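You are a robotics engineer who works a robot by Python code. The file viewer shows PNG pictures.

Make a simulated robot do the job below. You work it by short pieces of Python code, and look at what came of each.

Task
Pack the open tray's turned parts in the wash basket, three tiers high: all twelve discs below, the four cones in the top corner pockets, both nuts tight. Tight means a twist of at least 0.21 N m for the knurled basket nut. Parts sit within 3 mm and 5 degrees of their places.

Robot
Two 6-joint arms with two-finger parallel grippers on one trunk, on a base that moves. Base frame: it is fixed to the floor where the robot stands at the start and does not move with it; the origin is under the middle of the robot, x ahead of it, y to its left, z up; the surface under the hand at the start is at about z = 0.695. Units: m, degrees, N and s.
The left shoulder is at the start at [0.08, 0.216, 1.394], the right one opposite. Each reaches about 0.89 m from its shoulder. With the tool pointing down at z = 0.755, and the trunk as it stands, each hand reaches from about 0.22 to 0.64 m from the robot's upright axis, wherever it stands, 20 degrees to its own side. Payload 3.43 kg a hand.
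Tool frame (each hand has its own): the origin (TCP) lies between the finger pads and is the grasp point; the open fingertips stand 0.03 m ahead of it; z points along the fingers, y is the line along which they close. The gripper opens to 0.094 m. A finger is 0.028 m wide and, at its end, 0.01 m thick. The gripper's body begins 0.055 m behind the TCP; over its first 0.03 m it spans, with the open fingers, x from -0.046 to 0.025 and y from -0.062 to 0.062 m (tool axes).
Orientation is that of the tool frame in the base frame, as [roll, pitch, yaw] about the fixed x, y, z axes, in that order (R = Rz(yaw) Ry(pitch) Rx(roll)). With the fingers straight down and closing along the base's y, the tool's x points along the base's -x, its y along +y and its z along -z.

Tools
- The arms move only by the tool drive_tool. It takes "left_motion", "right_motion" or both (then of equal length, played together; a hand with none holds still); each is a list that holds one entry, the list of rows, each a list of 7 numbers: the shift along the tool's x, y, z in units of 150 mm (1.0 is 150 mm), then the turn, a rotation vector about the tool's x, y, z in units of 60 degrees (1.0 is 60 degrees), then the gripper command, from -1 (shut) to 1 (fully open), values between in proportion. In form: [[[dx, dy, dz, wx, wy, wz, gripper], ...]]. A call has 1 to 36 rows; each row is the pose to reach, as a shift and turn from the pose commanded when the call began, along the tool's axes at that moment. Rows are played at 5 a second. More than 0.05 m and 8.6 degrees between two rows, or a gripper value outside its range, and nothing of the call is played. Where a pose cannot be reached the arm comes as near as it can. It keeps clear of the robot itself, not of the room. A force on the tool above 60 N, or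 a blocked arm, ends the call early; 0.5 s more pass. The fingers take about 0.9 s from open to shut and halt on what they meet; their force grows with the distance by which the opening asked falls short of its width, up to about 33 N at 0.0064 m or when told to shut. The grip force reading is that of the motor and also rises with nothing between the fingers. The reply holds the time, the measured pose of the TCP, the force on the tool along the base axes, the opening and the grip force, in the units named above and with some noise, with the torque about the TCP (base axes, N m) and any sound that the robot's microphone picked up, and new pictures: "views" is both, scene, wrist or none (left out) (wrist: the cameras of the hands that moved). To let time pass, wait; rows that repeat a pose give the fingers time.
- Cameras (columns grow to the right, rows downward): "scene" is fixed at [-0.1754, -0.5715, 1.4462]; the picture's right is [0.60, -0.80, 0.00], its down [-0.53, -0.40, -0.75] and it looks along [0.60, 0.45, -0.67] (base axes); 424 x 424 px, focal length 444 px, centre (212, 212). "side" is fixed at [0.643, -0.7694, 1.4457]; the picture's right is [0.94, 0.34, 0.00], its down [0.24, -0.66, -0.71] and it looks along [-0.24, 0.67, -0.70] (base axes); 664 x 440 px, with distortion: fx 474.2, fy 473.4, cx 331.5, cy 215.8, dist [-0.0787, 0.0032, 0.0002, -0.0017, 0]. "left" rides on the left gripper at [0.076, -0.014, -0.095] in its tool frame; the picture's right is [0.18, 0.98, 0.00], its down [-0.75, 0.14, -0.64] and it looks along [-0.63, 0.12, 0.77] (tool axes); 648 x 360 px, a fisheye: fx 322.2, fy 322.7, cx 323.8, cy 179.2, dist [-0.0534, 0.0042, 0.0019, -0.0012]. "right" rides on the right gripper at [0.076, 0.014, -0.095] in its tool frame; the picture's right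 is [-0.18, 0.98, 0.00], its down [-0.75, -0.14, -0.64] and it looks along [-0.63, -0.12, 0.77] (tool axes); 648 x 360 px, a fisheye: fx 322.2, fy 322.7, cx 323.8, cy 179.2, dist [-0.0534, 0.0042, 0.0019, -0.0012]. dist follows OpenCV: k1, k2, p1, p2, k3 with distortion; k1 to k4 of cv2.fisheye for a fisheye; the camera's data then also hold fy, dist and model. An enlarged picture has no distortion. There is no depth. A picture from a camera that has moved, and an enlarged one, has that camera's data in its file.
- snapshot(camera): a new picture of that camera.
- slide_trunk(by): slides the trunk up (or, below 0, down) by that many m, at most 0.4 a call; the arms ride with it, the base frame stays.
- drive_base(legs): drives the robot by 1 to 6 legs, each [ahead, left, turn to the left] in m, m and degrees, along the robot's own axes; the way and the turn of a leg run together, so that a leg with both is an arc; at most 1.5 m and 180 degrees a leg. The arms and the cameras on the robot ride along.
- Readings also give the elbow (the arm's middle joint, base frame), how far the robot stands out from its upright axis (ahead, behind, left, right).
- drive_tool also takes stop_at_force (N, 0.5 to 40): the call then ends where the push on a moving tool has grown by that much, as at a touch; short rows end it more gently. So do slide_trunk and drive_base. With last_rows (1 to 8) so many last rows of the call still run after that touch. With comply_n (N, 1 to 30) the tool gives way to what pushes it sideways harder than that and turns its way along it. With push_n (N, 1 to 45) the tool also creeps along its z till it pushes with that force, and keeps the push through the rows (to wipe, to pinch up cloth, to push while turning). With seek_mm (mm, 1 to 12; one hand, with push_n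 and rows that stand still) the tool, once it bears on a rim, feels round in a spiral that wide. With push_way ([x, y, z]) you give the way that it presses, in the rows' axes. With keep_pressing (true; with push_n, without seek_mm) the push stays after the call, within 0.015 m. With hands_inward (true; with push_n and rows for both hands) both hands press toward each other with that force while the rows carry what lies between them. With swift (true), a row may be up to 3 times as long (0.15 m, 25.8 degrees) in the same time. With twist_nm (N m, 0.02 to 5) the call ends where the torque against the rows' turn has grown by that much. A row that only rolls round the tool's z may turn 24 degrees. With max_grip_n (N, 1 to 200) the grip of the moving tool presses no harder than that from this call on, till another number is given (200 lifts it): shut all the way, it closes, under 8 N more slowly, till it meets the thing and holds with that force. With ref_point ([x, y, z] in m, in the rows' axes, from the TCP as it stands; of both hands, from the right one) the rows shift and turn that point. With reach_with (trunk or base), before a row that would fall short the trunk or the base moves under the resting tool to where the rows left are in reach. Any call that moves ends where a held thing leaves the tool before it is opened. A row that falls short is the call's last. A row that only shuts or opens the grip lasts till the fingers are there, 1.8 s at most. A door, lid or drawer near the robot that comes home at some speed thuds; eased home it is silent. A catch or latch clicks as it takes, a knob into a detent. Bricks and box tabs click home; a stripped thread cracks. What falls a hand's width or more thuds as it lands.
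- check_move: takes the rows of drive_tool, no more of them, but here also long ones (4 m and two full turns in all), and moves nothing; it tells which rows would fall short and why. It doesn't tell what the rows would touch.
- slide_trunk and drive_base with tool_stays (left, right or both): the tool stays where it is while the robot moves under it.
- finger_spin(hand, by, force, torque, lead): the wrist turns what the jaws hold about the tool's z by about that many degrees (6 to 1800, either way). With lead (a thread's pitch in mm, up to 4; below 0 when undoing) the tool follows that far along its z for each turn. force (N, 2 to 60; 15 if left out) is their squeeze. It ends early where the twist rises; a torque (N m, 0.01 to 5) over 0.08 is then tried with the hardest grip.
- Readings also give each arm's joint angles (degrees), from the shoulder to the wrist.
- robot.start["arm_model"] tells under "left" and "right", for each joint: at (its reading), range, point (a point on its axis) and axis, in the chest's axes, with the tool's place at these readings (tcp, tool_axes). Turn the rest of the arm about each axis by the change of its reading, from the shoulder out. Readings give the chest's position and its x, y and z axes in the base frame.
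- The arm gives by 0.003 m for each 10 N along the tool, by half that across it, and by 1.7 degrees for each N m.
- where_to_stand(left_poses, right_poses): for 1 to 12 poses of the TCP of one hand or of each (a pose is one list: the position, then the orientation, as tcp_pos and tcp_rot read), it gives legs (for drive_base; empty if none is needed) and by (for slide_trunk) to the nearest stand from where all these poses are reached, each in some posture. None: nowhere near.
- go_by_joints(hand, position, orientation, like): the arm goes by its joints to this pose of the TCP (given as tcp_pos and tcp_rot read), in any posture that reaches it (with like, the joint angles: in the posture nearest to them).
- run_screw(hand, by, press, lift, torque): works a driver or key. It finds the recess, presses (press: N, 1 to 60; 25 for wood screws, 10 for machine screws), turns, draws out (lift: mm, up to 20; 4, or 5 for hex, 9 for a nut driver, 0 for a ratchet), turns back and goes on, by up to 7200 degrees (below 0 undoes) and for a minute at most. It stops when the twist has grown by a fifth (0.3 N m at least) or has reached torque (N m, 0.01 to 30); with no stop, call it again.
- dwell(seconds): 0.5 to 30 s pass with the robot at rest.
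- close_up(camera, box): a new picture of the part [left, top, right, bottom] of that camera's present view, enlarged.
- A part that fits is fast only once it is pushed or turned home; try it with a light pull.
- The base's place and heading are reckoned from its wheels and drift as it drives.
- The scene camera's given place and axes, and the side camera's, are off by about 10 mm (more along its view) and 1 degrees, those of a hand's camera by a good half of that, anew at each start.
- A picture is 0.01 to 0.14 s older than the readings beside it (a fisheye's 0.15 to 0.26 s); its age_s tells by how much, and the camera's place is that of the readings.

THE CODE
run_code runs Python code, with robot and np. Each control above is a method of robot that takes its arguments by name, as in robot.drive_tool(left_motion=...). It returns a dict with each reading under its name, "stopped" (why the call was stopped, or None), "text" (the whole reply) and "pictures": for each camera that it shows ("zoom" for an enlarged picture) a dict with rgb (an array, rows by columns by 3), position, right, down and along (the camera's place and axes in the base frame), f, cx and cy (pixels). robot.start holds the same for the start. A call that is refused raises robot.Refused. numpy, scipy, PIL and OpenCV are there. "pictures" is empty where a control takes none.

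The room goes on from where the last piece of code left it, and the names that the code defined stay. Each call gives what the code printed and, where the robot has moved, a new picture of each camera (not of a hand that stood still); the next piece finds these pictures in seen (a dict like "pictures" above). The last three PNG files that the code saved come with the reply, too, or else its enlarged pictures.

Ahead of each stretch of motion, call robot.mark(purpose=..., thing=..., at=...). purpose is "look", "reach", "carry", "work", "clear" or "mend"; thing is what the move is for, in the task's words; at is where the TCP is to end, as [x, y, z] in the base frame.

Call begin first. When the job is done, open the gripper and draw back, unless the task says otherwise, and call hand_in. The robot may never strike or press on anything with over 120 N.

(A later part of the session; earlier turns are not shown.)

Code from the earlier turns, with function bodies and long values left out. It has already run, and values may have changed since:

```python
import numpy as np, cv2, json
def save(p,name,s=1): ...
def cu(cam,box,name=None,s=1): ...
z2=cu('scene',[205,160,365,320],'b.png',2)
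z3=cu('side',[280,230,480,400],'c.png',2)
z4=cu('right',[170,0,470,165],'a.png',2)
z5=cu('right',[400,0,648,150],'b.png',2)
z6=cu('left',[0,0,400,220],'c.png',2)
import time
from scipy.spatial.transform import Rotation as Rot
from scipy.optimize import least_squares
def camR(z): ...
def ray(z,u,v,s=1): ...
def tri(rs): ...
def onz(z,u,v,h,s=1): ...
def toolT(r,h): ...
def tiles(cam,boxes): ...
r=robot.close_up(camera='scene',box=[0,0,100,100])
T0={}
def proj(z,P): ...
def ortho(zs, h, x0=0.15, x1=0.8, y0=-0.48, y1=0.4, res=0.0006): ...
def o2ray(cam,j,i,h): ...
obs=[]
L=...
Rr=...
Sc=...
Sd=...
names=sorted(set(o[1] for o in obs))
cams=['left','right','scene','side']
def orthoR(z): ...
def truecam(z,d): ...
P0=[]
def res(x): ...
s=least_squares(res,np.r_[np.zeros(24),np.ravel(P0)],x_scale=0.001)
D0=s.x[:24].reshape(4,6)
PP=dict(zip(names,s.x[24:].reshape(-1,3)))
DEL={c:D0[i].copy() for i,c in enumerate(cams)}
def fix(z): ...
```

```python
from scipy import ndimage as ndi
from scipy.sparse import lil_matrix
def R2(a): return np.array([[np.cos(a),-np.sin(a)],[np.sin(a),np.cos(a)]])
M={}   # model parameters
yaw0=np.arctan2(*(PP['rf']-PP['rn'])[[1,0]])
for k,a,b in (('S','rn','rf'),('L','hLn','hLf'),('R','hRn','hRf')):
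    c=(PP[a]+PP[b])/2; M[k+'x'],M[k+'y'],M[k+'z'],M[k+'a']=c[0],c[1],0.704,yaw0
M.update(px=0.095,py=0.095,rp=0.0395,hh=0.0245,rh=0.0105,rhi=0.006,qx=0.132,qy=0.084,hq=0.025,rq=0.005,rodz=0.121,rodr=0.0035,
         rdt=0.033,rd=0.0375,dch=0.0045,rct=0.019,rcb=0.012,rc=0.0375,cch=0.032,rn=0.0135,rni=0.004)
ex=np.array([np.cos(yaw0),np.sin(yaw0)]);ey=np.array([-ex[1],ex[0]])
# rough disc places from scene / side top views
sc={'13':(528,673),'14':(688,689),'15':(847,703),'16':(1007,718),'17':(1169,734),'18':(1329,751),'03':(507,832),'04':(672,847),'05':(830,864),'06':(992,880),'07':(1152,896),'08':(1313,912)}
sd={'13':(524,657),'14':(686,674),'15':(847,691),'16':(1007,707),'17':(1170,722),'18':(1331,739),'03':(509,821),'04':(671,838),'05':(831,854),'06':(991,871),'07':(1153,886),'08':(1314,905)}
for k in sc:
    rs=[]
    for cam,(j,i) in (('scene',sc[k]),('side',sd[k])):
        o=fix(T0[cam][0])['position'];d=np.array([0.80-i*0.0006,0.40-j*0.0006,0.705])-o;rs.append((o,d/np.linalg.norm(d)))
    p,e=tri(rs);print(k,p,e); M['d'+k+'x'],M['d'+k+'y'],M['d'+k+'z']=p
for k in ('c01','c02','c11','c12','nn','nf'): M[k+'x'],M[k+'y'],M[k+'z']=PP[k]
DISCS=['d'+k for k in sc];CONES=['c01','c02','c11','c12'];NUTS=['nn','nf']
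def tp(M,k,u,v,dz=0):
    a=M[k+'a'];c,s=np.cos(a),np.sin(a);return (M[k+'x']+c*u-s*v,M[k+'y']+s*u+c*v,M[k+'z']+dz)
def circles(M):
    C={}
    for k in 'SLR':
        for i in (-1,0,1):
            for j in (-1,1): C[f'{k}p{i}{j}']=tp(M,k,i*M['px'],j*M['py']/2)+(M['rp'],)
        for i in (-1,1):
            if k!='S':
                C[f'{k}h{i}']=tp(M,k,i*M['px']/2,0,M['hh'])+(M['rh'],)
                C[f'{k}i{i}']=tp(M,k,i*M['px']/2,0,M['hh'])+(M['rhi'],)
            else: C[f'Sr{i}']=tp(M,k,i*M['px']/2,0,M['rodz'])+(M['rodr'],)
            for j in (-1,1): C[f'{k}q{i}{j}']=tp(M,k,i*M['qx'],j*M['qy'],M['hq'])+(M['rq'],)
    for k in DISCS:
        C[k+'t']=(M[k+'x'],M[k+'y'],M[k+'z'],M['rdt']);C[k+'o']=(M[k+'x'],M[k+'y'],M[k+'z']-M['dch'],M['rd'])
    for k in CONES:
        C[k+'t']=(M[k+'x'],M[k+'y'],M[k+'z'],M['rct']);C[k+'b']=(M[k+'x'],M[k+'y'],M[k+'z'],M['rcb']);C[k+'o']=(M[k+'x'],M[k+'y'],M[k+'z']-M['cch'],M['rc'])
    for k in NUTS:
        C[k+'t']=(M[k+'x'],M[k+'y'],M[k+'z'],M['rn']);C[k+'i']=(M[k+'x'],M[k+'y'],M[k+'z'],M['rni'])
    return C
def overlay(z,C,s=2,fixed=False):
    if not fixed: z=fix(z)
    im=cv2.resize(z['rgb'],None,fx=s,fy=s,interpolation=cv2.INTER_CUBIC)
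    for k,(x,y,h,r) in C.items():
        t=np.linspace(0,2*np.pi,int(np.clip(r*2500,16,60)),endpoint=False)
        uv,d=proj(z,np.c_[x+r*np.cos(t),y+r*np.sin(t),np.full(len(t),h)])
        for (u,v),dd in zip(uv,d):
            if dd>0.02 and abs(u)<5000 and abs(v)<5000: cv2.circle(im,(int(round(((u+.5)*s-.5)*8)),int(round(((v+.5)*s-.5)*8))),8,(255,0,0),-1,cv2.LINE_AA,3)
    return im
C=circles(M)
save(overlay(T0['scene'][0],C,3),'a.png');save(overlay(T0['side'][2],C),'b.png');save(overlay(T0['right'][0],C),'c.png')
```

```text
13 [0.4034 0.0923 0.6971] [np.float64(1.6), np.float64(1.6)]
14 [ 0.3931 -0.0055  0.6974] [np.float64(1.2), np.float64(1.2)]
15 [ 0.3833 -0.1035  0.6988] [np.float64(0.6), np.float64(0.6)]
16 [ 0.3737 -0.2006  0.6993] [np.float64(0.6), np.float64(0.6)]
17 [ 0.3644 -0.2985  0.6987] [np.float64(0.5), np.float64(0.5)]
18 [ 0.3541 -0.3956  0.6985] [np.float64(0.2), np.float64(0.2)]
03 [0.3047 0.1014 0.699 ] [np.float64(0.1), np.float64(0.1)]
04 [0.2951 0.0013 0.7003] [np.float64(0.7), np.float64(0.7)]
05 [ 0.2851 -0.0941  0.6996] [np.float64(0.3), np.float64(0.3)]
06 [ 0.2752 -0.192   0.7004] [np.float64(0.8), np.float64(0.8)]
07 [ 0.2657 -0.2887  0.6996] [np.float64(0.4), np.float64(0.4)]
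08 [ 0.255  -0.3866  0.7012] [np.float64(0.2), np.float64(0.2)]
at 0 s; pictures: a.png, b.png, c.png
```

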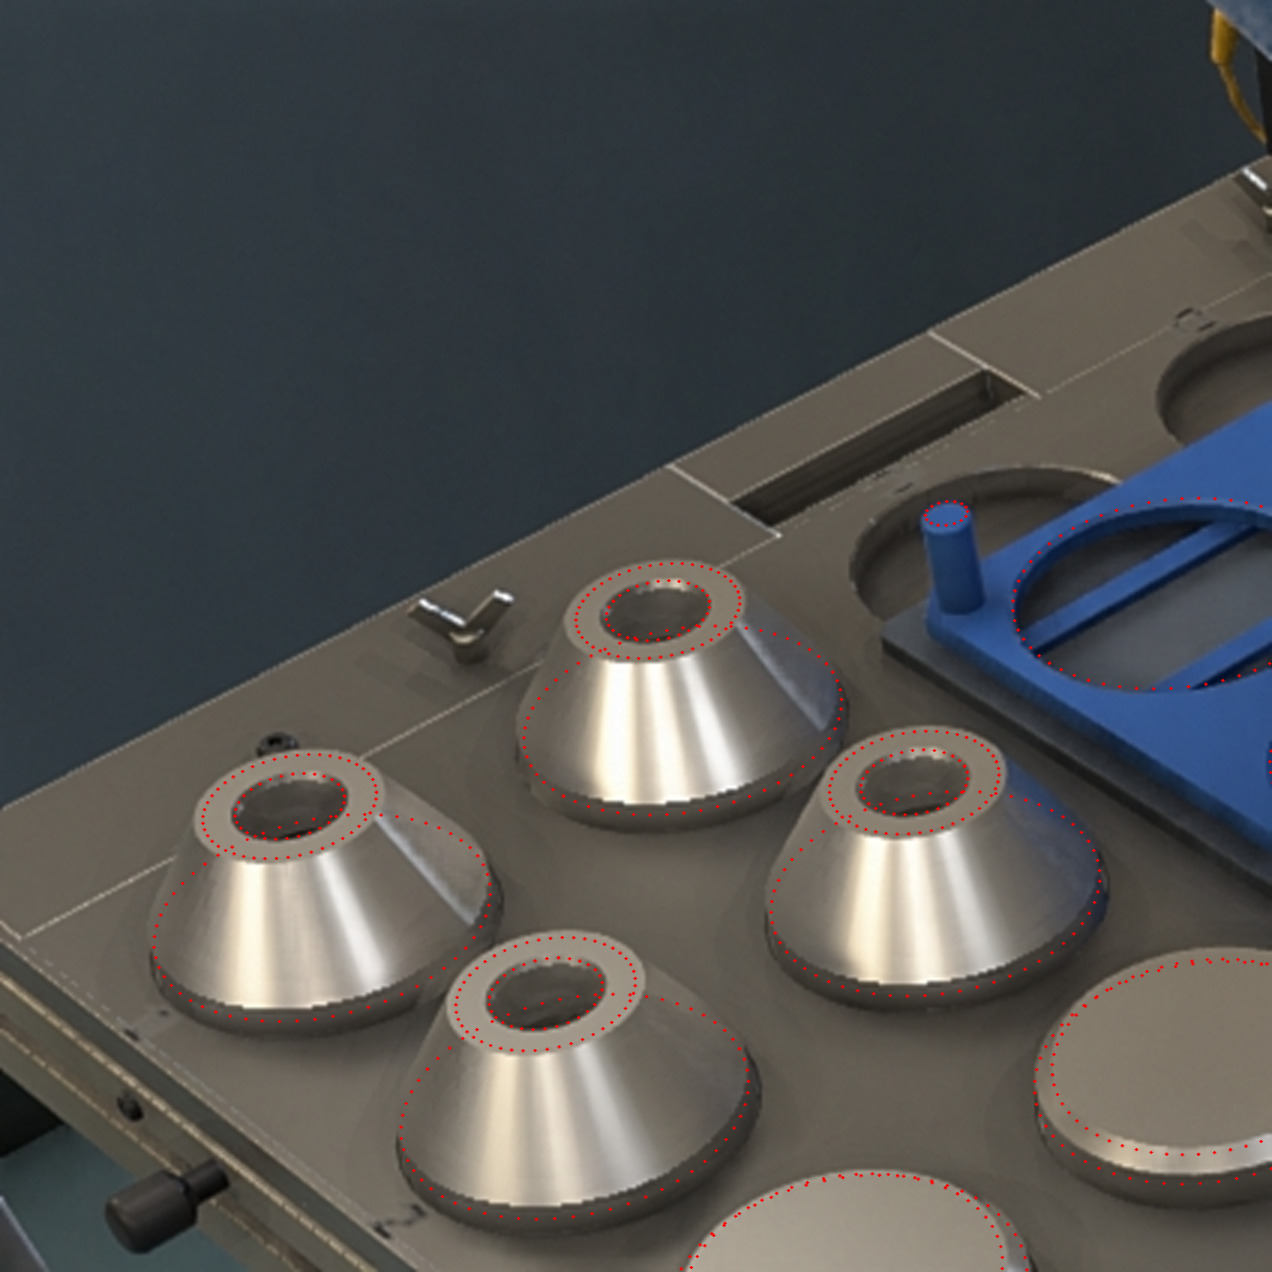

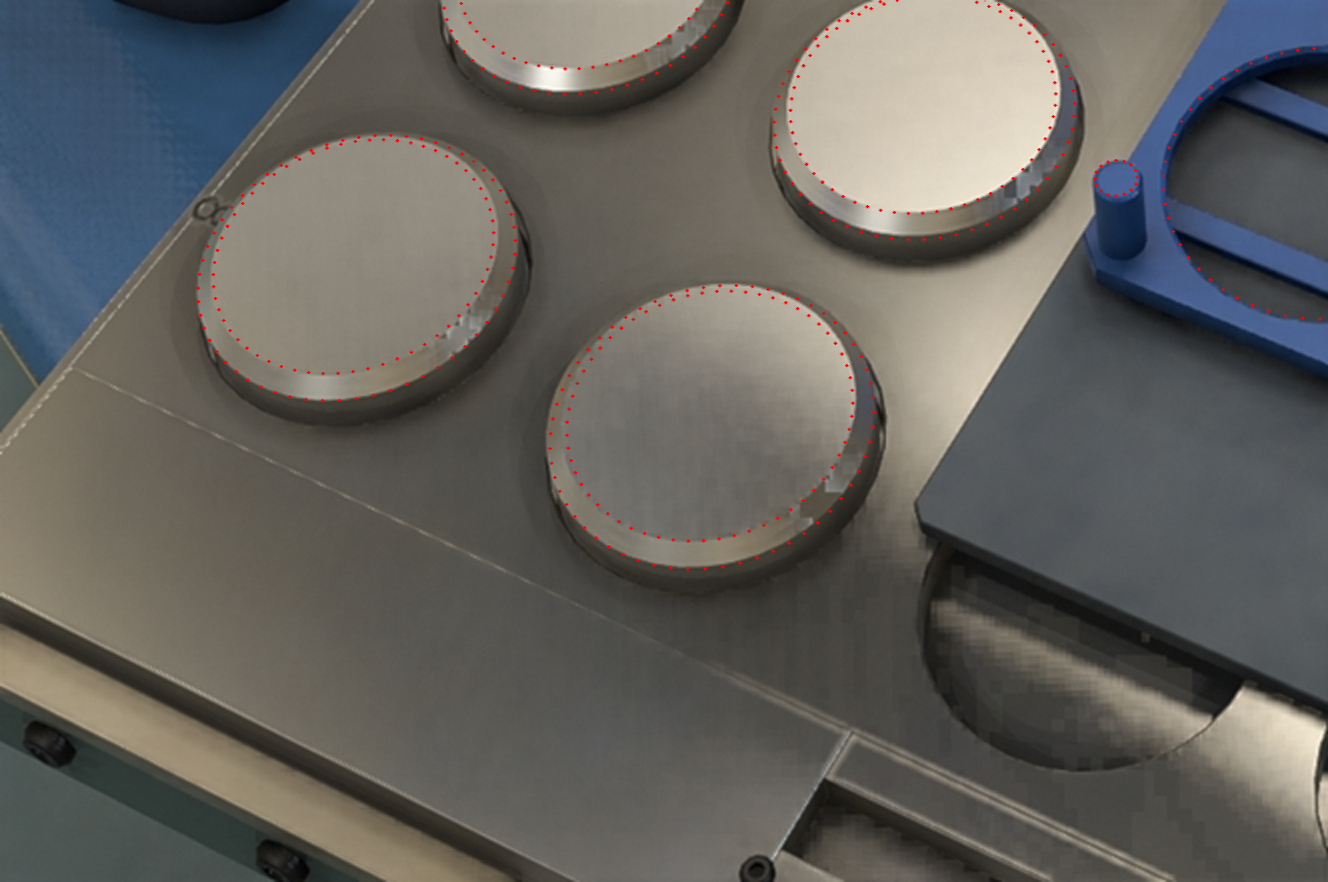

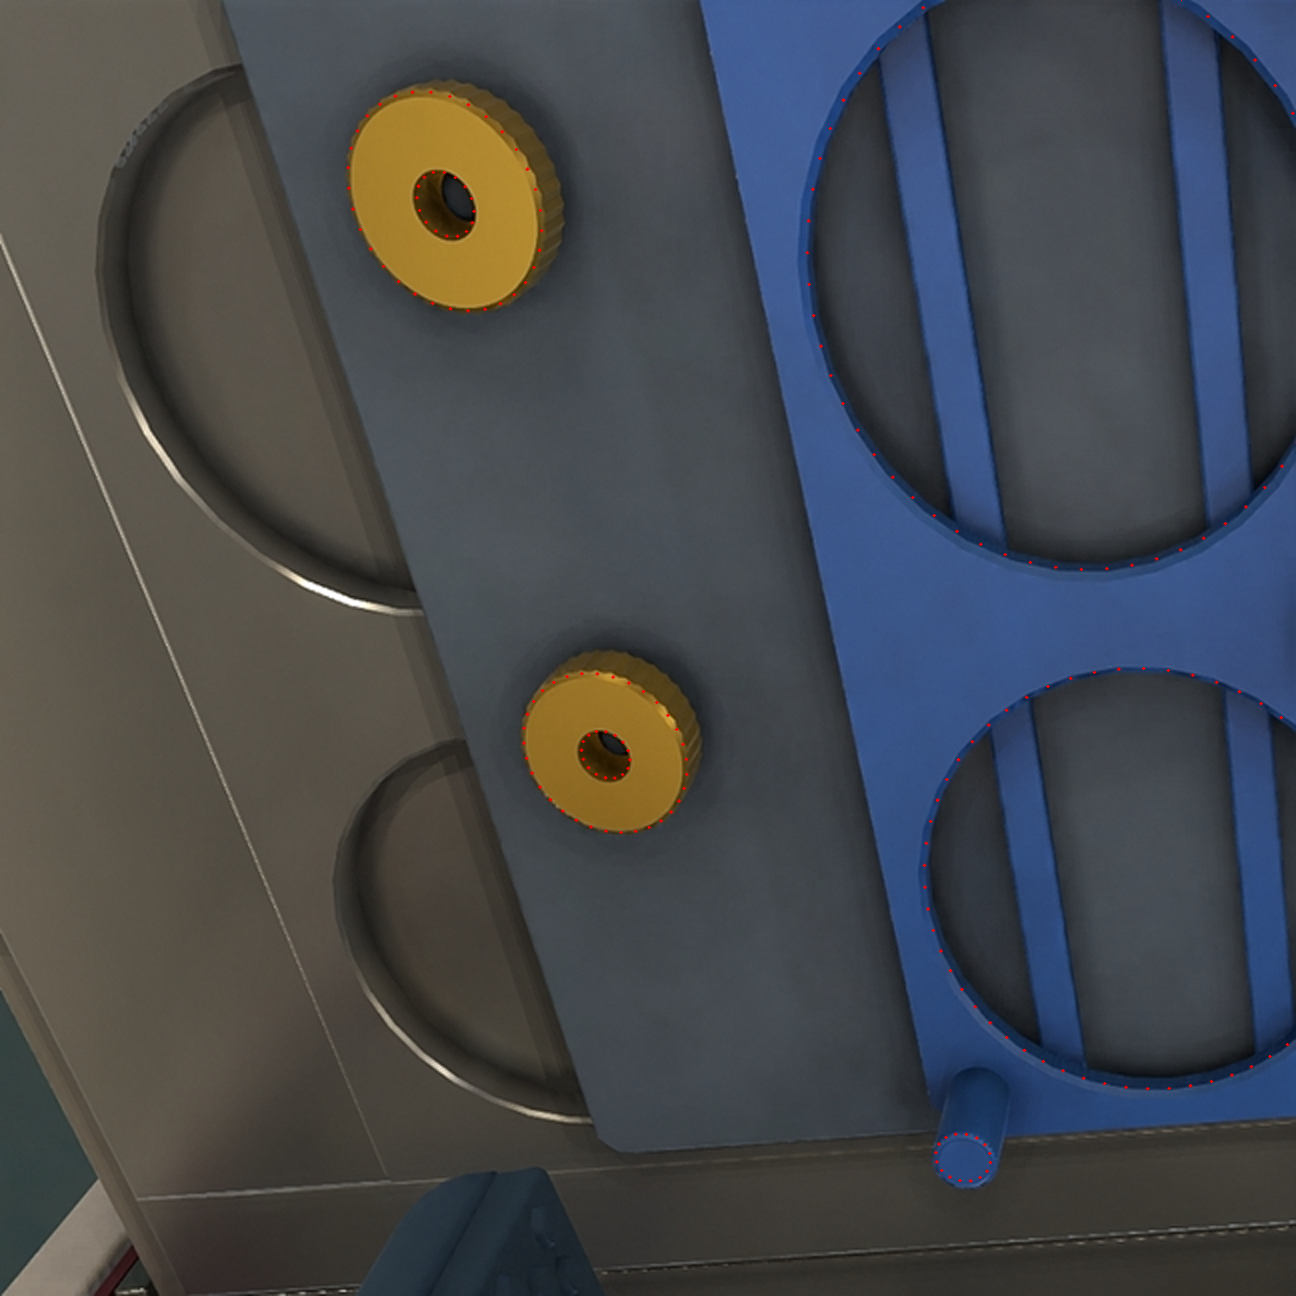

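```python
M.update(rp=0.039,pt=0.005,pc=0.001,rc=0.038,rd=0.038,rct=0.0205,cch=0.030,rh=0.0095,rq=0.0045,rn=0.013)
for k in DISCS: M[k+'z']=0.699
ACTIVE=dict(tiers='SLR',discs=list(DISCS),cones=list(CONES),nuts=list(NUTS))
def circles(M,A=None):
    A=A or ACTIVE
    C={}
    for k in A['tiers']:
        for i in (-1,0,1):
            for j in (-1,1):
                if (k,i,j) in A.get('full',()): continue
                C[f'{k}p{i}{j}']=tp(M,k,i*M['px'],j*M['py']/2,-M['pc'])+(M['rp'],)
                C[f'{k}w{i}{j}']=tp(M,k,i*M['px'],j*M['py']/2,-M['pt'])+(M['rp'],)
        for i in (-1,1):
            if k!='S':
                C[f'{k}h{i}']=tp(M,k,i*M['px']/2,0,M['hh'])+(M['rh'],)
            else: C[f'Sr{i}']=tp(M,k,i*M['px']/2,0,M['rodz'])+(M['rodr'],)
            for j in (-1,1): C[f'{k}q{i}{j}']=tp(M,k,i*M['qx'],j*M['qy'],M['hq'])+(M['rq'],)
    for k in A['discs']:
        C[k+'t']=(M[k+'x'],M[k+'y'],M[k+'z'],M['rdt']);C[k+'o']=(M[k+'x'],M[k+'y'],M[k+'z']-M['dch'],M['rd'])
    for k in A['cones']:
        C[k+'t']=(M[k+'x'],M[k+'y'],M[k+'z'],M['rct']);C[k+'o']=(M[k+'x'],M[k+'y'],M[k+'z']-M['cch'],M['rc'])
    for k in A['nuts']:
        C[k+'t']=(M[k+'x'],M[k+'y'],M[k+'z'],M['rn']);C[k+'i']=(M[k+'x'],M[k+'y'],M[k+'z'],M['rni'])
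    return C
def visible(k,c,n,o):
    # n: outward radial normals; o: camera place
    P=np.array(c[:3])+c[3]*n; v=o-P; v/=np.linalg.norm(v,axis=1)[:,None]
    f=(v*n).sum(1); up=v[:,2]
    if k[0] in 'SLR' and k[1]=='p': return (f>0.03)&(f<up*1.15)
    if k[0] in 'SLR' and k[1]=='w': return f<-0.03
    if k[0]=='d' and k[-1]=='o': return f>0.12
    if k[0]=='c' and k[-1]=='o': return f>0.12
    if k[0]=='d' and k[-1]=='t': return (f+up>0.35)
    return np.ones(len(n),bool)
def edges(z,C,w,fixed=None,thr=2.0):
    zf=fixed or fix(z)
    if 'g' not in z: z['g']=cv2.GaussianBlur(z['rgb'].astype(np.float32),(0,0),0.8)
    g=z['g'];H,W=g.shape[:2];out=[]
    for k,c in C.items():
        uv0,d0=proj(zf,np.array(c[:3]))
        if d0[0]<0.03: continue
        ppm=z['f']/d0[0]
        if uv0[0,0]<-4*c[3]*ppm or uv0[0,0]>W+4*c[3]*ppm or uv0[0,1]<-4*c[3]*ppm or uv0[0,1]>H+4*c[3]*ppm: continue
        N=int(np.clip(c[3]*1600,12,64));t=np.linspace(0,2*np.pi,N,endpoint=False)
        n=np.c_[np.cos(t),np.sin(t),0*t];P=np.array(c[:3])+c[3]*n
        uv,d=proj(zf,P);uv2,_=proj(zf,P+1e-4*np.c_[-n[:,1],n[:,0],0*t]);uv3,_=proj(zf,P+1e-4*n)
        T=uv2-uv;T/=np.linalg.norm(T,axis=1)[:,None];Nn=np.c_[T[:,1],-T[:,0]]
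        sr=((uv3-uv)*Nn).sum(1)/1e-4;Nn*=np.sign(sr)[:,None];sr=abs(sr)
        wp=max(2.0,min(w,c[3]*0.5)*ppm)
        m=visible(k,c,n,zf['position'])&(d>0.03)&(uv[:,0]>wp+2)&(uv[:,0]<W-wp-3)&(uv[:,1]>wp+2)&(uv[:,1]<H-wp-3)
        if 'mask' in z and m.any():
            ii=np.where(m)[0];m[ii]=z['mask'][uv[ii,1].astype(int),uv[ii,0].astype(int)]
        if not m.any(): continue
        ss=np.arange(-wp-1,wp+1.01,0.5);X=uv[m][:,None,:]+ss[None,:,None]*Nn[m][:,None,:]
        pr=cv2.remap(g,X[...,0].astype(np.float32),X[...,1].astype(np.float32),cv2.INTER_LINEAR)
        gr=np.linalg.norm(pr[:,2:]-pr[:,:-2],axis=2);s1=ss[1:-1]
        pk=np.zeros_like(gr,bool);pk[:,1:-1]=(gr[:,1:-1]>=gr[:,:-2])&(gr[:,1:-1]>gr[:,2:])
        sc_=np.sqrt(gr)*np.exp(-0.5*(s1/(0.8*wp))**2)*pk;a=sc_.argmax(1)
        for q,(ai,u,nn,srr,dd) in enumerate(zip(a,uv[m],Nn[m],sr[m],d[m])):
            if sc_[q,ai]==0 or gr[q,ai]<thr: continue
            y0,y1,y2=gr[q,ai-1:ai+2];o=s1[ai]+0.5*0.5*(y0-y2)/(y0-2*y1+y2-1e-9)
            e=u+o*nn; out.append((k,(e[0]-z['cx'])/z['f'],(e[1]-z['cy'])/z['f'],srr))
    return out
VIEWS=[dict(cam=c,tiles=T0[c],A=dict(ACTIVE),e=np.zeros(6),name='start_'+c) for c in cams]
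def vcam(V,D=None,e=None):
    z=V['tiles'][0];D=DEL[V['cam']] if D is None else D;e=V['e'] if e is None else e
    if 'R0' not in V: V['R0']=orthoR(z)
    R0=V['R0'];d=D+e
    return np.array(z['position'])+R0.T@d[:3], Rot.from_rotvec(d[3:]).as_matrix()@R0
def vfix(V,z):
    z=dict(z);o,R=vcam(V);z['position']=o;z['right'],z['down'],z['along']=R;return z
def measure(V,w):
    C=circles(M,V['A']);E=[]
    for z in V['tiles']: E+=edges(z,C,w,vfix(V,z))
    ks=list(C);V['ci']=np.array([ks.index(e[0]) for e in E],int);V['q']=np.array([[e[1],e[2],1] for e in E]).reshape(-1,3);V['sr']=np.array([e[3] for e in E]);V['ks']=ks
def vres(V,Mm,D=None,e=None):
    C=np.array(list(circles(Mm,V['A']).values()))[V['ci']];o,R=vcam(V,D,e);d=V['q']@R
    P=o+d*((C[:,2]-o[2])/d[:,2])[:,None]
    return (np.hypot(P[:,0]-C[:,0],P[:,1]-C[:,1])-C[:,3])*V['sr']
PRI={}
def bundle(keys,views,ws=(0.002,0.0012,0.0008),dcams=cams,epri=(0.0002,0.02),extra=None,verbose=True):
    hv=[V for V in views if V['cam'] in ('left','right') or V.get('free')]
    for w in ws:
        for V in views:
            if not V.get('frozen'): measure(V,w)
        x=np.r_[[M[k] for k in keys],np.ravel([DEL[c] for c in dcams]),np.ravel([V['e'] for V in hv])]
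        xm=x[:len(keys)].copy()
        def unpack(x):
            Mm=dict(M);Mm.update(zip(keys,x[:len(keys)]));D=dict(DEL);n=len(keys)
            for c in dcams: D[c]=x[n:n+6];n+=6
            E={}
            for V in hv: E[id(V)]=x[n:n+6];n+=6
            return Mm,D,E
        def f(x):
            Mm,D,E=unpack(x)
            r=np.concatenate([vres(V,Mm,D[V['cam']],E.get(id(V))) for V in views]);p=[]
            for c in dcams:
                s=0.55 if c in('left','right') else 1; p+=list(D[c][:3]/(0.007*s))+list(D[c][3:]/np.radians(0.7*s))
            for V in hv:
                ep=V.get('epri',epri);p+=list(E[id(V)][:3]/ep[0])+list(E[id(V)][3:]/np.radians(ep[1]))
            p+=list((x[:len(keys)]-xm)/0.01)
            if extra: p+=list(extra(Mm,D))
            return r,np.array(p)
        for it in range(3):
            r,p=f(x);J=np.zeros((len(r),len(x)));Jp=np.zeros((len(p),len(x)))
            for i in range(len(x)):
                xx=x.copy();xx[i]+=1e-6;r2,p2=f(xx);J[:,i]=(r2-r)/1e-6;Jp[:,i]=(p2-p)/1e-6
            sc_=max(0.6,w*700);dx=np.zeros(len(x))
            for k in range(8):
                wt=1/(1+((r+J@dx)/sc_)**2)/1.5**2
                Hh=J.T@(J*wt[:,None])+Jp.T@Jp;dx=-np.linalg.solve(Hh,J.T@(wt*r)+Jp.T@p)
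            x=x+dx
            if np.abs(dx).max()<1e-4: break
        Mm,D,E=unpack(x);M.update(Mm);DEL.update(D)
        for V in hv: V['e']=E[id(V)]
        r,p=f(x)
        if verbose: print(w,len(r),'median px',np.median(abs(r)).round(3),'prior',np.sum(p**2).round(1))
    sd_=np.sqrt(np.diag(np.linalg.inv(Hh)));return dict(zip(keys,sd_)),{c:sd_[len(keys)+6*i:len(keys)+6*i+6] for i,c in enumerate(dcams)}
keys=[k for k in M if k not in('pc','rhi','rcb')]
def flat(Mm,D):
    zs=np.array([Mm[k+'z'] for k in DISCS]);zc=np.array([Mm[k+'z'] for k in CONES]);zt=np.array([Mm[k+'z'] for k in 'SLR']);zn=np.array([Mm[k+'z'] for k in NUTS])
    return np.concatenate([(z-z.mean())/0.0001 for z in (zs,zc,zt,zn)])
t=time.time();sdv,sdc=bundle(keys,VIEWS,ws=(0.003,0.002,0.0012,0.0008),extra=flat);print(time.time()-t)
print({k:round(M[k]*1000,2) for k in keys})
for c in cams: print(c,DEL[c][:3]*1000,np.degrees(DEL[c][3:]),sdc[c]*1000)
C=circles(M)
save(overlay(T0['scene'][0],C,3),'a.png');save(overlay(T0['side'][2],C),'b.png');save(overlay(T0['right'][2],C),'c.png')
```

```text
0.003 15968 median px 0.389 prior 297.3
0.002 15487 median px 0.343 prior 153.6
0.0012 15480 median px 0.285 prior 81.9
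0.0008 15605 median px 0.269 prior 56.5
17.93880605697632
{'Sx': np.float64(583.85), 'Sy': np.float64(-53.9), 'Sz': np.float64(722.41), 'Sa': np.float64(-102.06), 'Lx': np.float64(603.89), 'Ly': np.float64(143.18), 'Lz': np.float64(722.58), 'La': np.float64(-101.64), 'Rx': np.float64(563.57), 'Ry': np.float64(-250.99), 'Rz': np.float64(722.53), 'Ra': np.float64(-101.72), 'px': np.float64(91.78), 'py': np.float64(91.95), 'rp': np.float64(38.97), 'hh': np.float64(21.26), 'rh': np.float64(10.36), 'qx': np.float64(127.54), 'qy': np.float64(81.17), 'hq': np.float64(22.52), 'rq': np.float64(5.62), 'rodz': np.float64(116.09), 'rodr': np.float64(2.86), 'rdt': np.float64(32.86), 'rd': np.float64(36.77), 'dch': np.float64(3.91), 'rct': np.float64(20.33), 'rc': np.float64(36.78), 'cch': np.float64(27.12), 'rn': np.float64(12.63), 'rni': np.float64(4.12), 'd13x': np.float64(405.15), 'd13y': np.float64(82.25), 'd13z': np.float64(717.76), 'd14x': np.float64(395.54), 'd14y': np.float64(-12.17), 'd14z': np.float64(717.75), 'd15x': np.float64(385.8), 'd15y': np.float64(-106.62), 'd15z': np.float64(717.76), 'd16x': np.float64(376.46), 'd16y': np.float64(-200.67), 'd16z': np.float64(717.72), 'd17x': np.float64(366.92), 'd17y': np.float64(-295.0), 'd17z': np.float64(717.73), 'd18x': np.float64(356.76), 'd18y': np.float64(-389.3), 'd18z': np.float64(717.75), 'd03x': np.float64(308.77), 'd03y': np.float64(91.38), 'd03z': np.float64(717.76), 'd04x': np.float64(299.61), 'd04y': np.float64(-2.64), 'd04z': np.float64(717.74), 'd05x': np.float64(290.19), 'd05y': np.float64(-96.99), 'd05z': np.float64(717.74), 'd06x': np.float64(279.89), 'd06y': np.float64(-190.69), 'd06z': np.float64(717.75), 'd07x': np.float64(270.73), 'd07y': np.float64(-285.19), 'd07z': np.float64(717.74), 'd08x': np.float64(260.46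), 'd08y': np.float64(-379.51), 'd08z': np.float64(717.75), 'c01x': np.float64(328.24), 'c01y': np.float64(279.96), 'c01z': np.float64(740.05), 'c02x': np.float64(318.72), 'c02y': np.float64(185.94), 'c02z': np.float64(740.04), 'c11x': np.float64(424.74), 'c11y': np.float64(269.72), 'c11z': np.float64(740.03), 'c12x': np.float64(414.62), 'c12y': np.float64(175.87), 'c12z': np.float64(740.03), 'nnx': np.float64(531.19), 'nny': np.float64(-378.84), 'nnz': np.float64(727.28), 'nfx': np.float64(608.13), 'nfy': np.float64(-386.71), 'nfz': np.float64(727.28), 'pt': np.float64(7.65)}
left [-14.8844   1.1364  -9.8602] [-0.1816 -0.3707 -0.5122] [2.0221 1.8823 1.7143 0.5693 1.8366 2.1802]
right [ 8.0804 -3.5083 -4.6882] [-0.0715  0.3515  0.2168] [1.7074 1.7825 1.6393 0.5664 1.8412 2.1772]
scene [ 9.0758 -8.2302 24.3109] [ 0.6133 -0.4761 -0.5553] [2.5905 1.7021 3.8189 0.4312 2.1109 1.8832]
side [ 2.6024 -6.8291  8.3613] [ 0.2581 -0.2381 -0.0603] [2.4835 1.6893 3.7109 0.3749 2.0117 1.9753]
at 0 s; pictures: a.png, b.png, c.png
```

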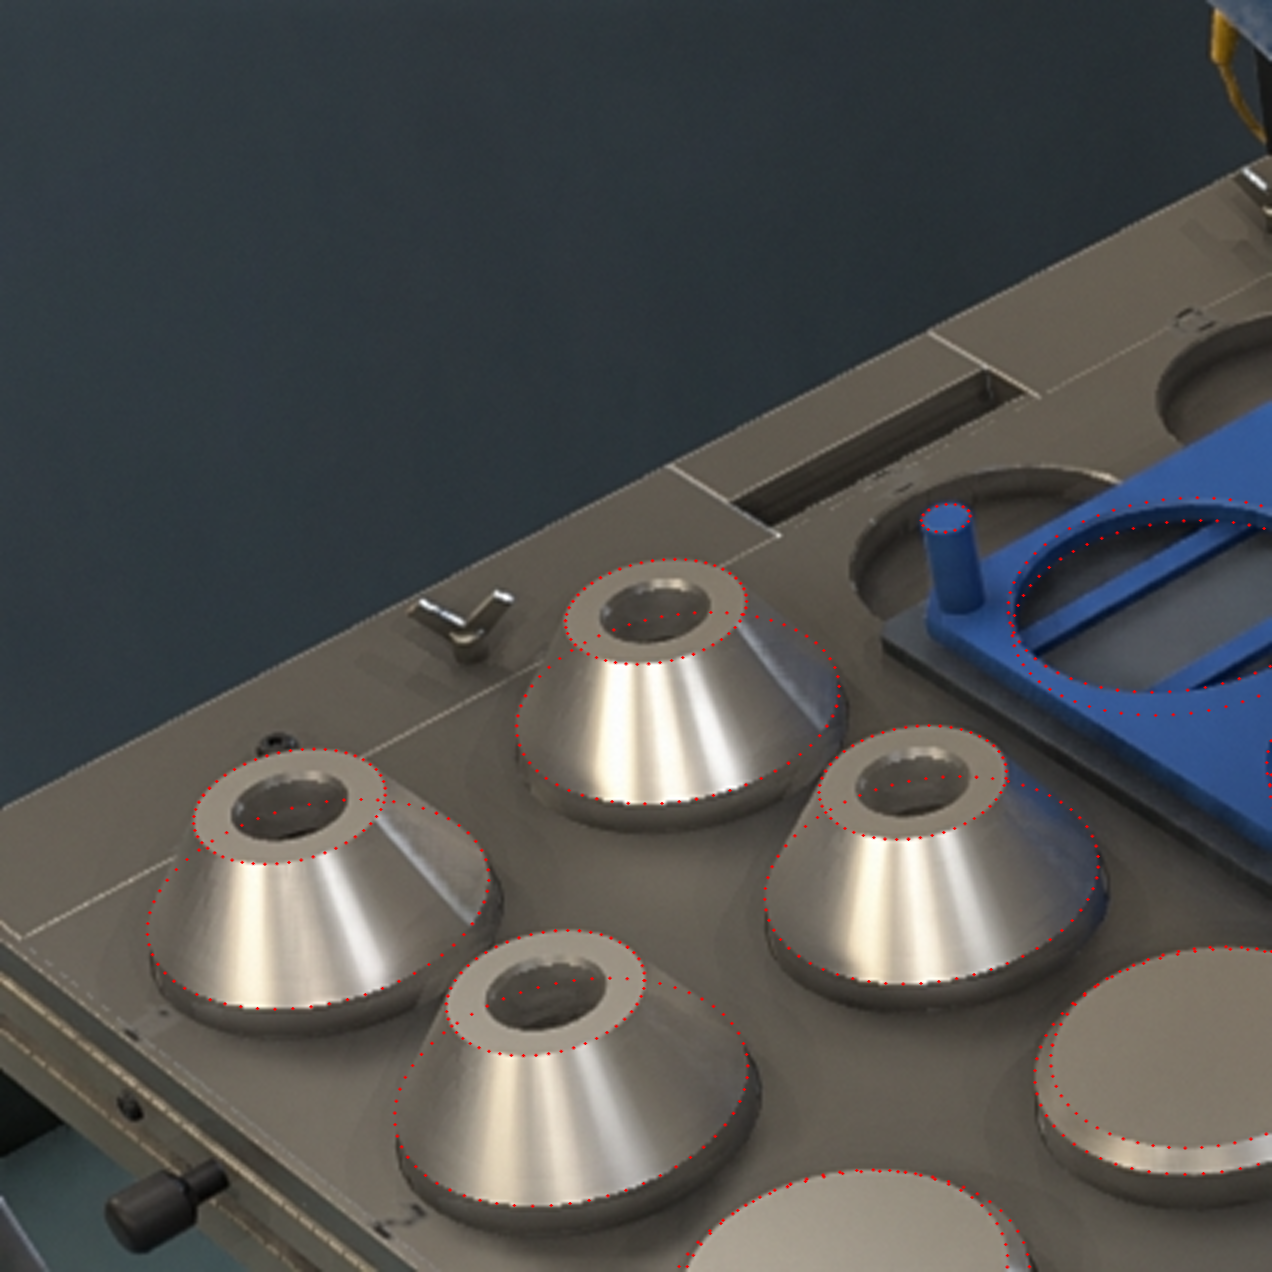

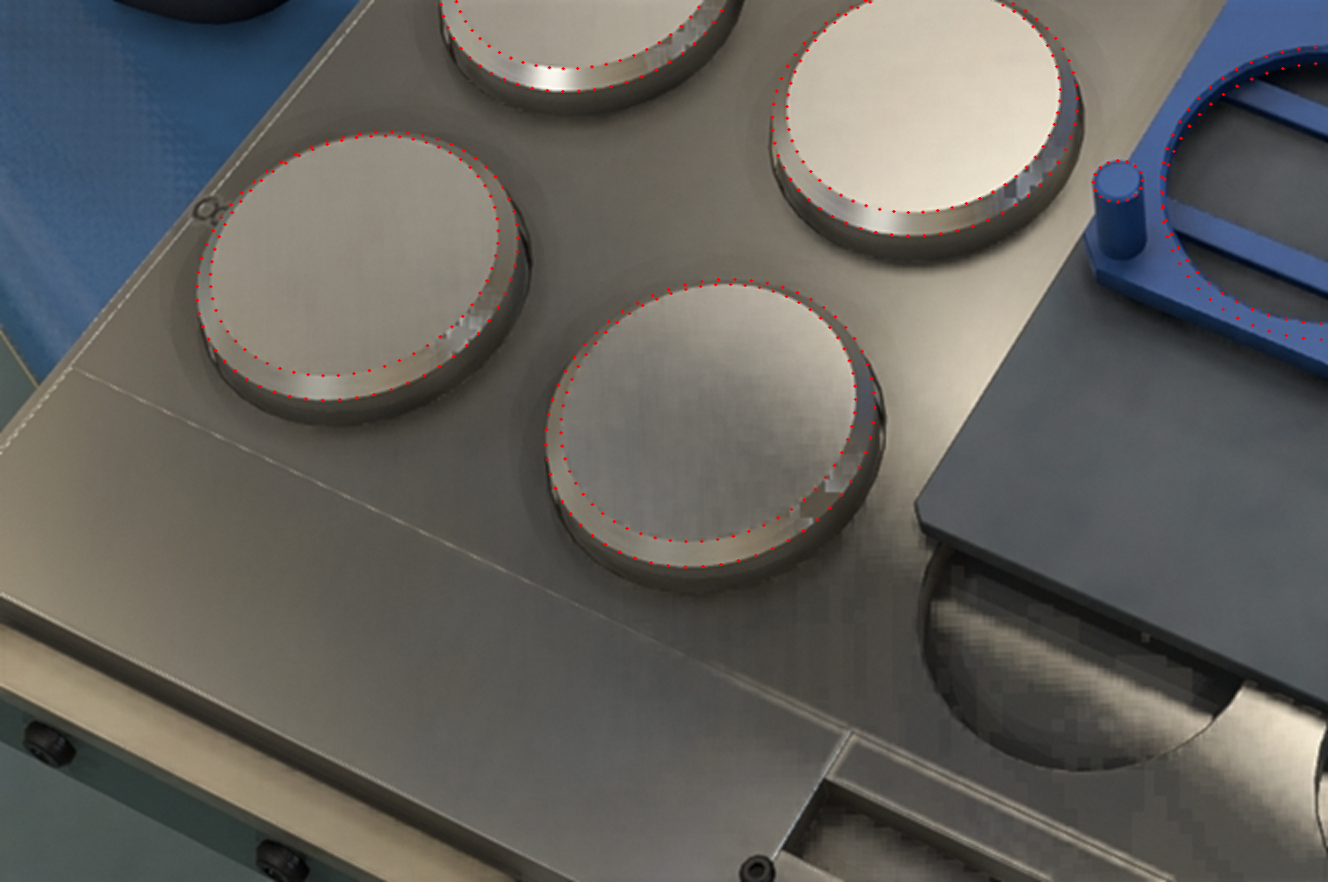

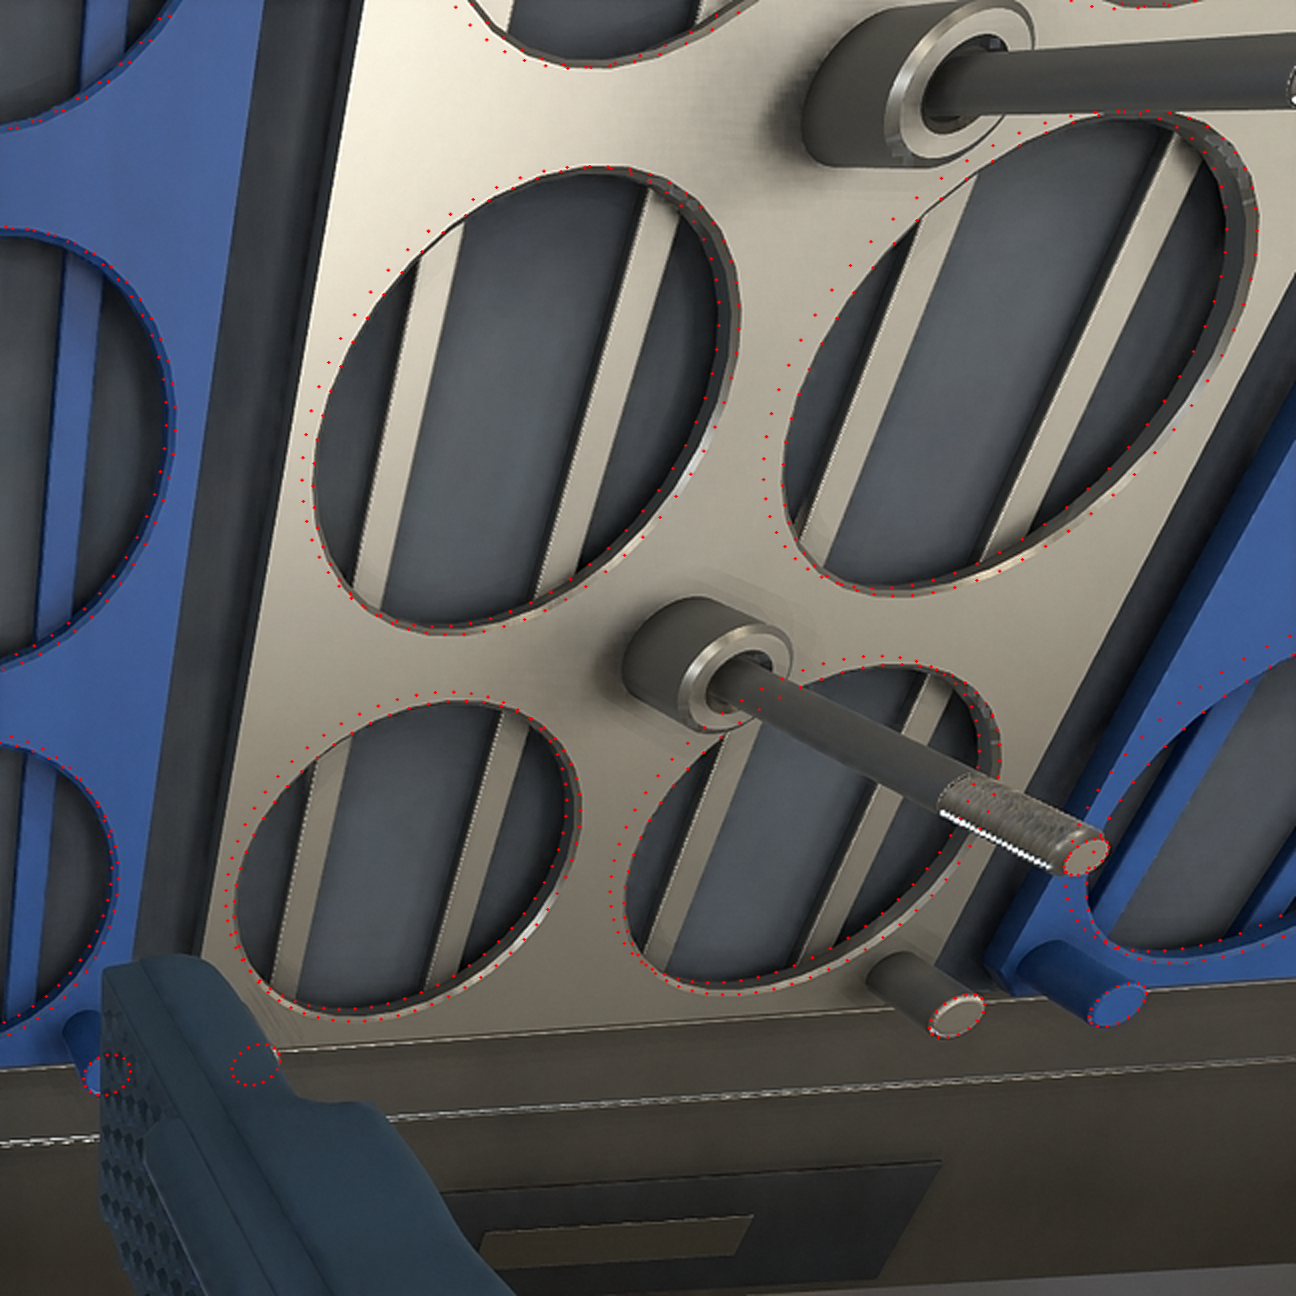

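```python
def measure(V,w):
    C=circles(M,V['A']);E=[]
    for z in V['tiles']: E+=edges(z,C,w,vfix(V,z))
    ks=list(C);V['ci']=np.array([ks.index(e[0]) for e in E],int);V['q']=np.array([[e[1],e[2],1] for e in E]).reshape(-1,3);V['sr']=np.array([e[3] for e in E]);V['ks']=ks
    Cc=np.array(list(C.values()))[V['ci']];o,R=vcam(V);d=V['q']@R;V['t0']=(Cc[:,2]-o[2])/d[:,2]
def vres(V,Mm,D=None,e=None):
    C=np.array(list(circles(Mm,V['A']).values()))[V['ci']];o,R=vcam(V,D,e);d=V['q']@R
    t=(C[:,2]-o[2])/d[:,2];P=o+d*t[:,None]
    return (np.hypot(P[:,0]-C[:,0],P[:,1]-C[:,1])-C[:,3])*V['sr']*V['t0']/t
M['pt']=0.007;M['rp']=0.0380
sdv,sdc=bundle(keys,VIEWS,ws=(0.0012,0.0008,0.0006,0.0006),extra=flat)
def show(keys): print(', '.join(f'{k} {M[k]*1000:.2f}' for k in keys))
show(keys)
for c in cams: print(c,DEL[c][:3]*1000,np.degrees(DEL[c][3:]),sdc[c]*1000)
za=cu('right',[100,70,320,300]);zb=cu('right',[380,70,560,290]);zc=cu('right',[330,40,400,110])
for z in (za,zb,zc): z['cam']='right'
C=circles(M)
save(za,'a.png',2);save(zb,'b.png',2);save(overlay(zc,C),'c.png')
```

```text
0.0012 15078 median px 0.248 prior 39.3
0.0008 15761 median px 0.254 prior 28.2
0.0006 16011 median px 0.254 prior 23.4
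0.0006 16034 median px 0.257 prior 20.8
Sx 587.95, Sy -50.47, Sz 710.55, Sa -102.08, Lx 608.56, Ly 151.93, Lz 710.70, La -101.86, Rx 567.12, Ry -252.86, Rz 710.66, Ra -101.71, px 94.24, py 94.39, rp 39.88, hh 22.46, rh 10.93, qx 130.95, qy 83.35, hq 23.35, rq 5.77, rodz 119.47, rodr 2.93, rdt 33.74, rd 37.74, dch 4.04, rct 20.87, rc 37.69, cch 27.94, rn 12.97, rni 4.23, d13x 404.48, d13y 89.34, d13z 705.99, d14x 394.62, d14y -7.61, d14z 705.99, d15x 384.62, d15y -104.59, d15z 706.00, d16x 375.03, d16y -201.17, d16z 705.96, d17x 365.23, d17y -298.03, d17z 705.97, d18x 354.79, d18y -394.83, d18z 705.98, d03x 305.54, d03y 98.71, d03z 705.99, d04x 296.12, d04y 2.17, d04z 705.99, d05x 286.45, d05y -94.70, d05z 705.98, d06x 275.87, d06y -190.91, d06z 705.99, d07x 266.48, d07y -287.95, d07z 705.99, d08x 255.93, d08y -384.79, d08z 705.99, c01x 325.56, c01y 292.40, c01z 728.86, c02x 315.76, c02y 195.80, c02z 728.85, c11x 424.60, c11y 282.06, c11z 728.83, c12x 414.20, c12y 185.48, c12z 728.85, nnx 533.90, nny -384.12, nnz 715.78, nfx 612.87, nfy -392.20, nfz 715.78, pt 7.52
left [-5.5995  1.7136 -6.1459] [-0.1805 -0.3721 -0.5202] [2.0268 1.8877 1.7174 0.5642 1.821  2.1614]
right [ 6.5662 -3.3485 -1.1146] [-0.0755  0.3574  0.2276] [1.7091 1.7848 1.6399 0.5622 1.8259 2.1588]
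scene [ 8.0382 -1.3868  5.5468] [ 0.6123 -0.4689 -0.5585] [2.6183 1.704  3.8366 0.4252 2.0916 1.8669]
side [ 2.6401 -0.6715 -8.668 ] [ 0.2515 -0.2437 -0.0635] [2.5089 1.6908 3.7278 0.3696 1.9936 1.958 ]
at 0 s; pictures: a.png, b.png, c.png
```

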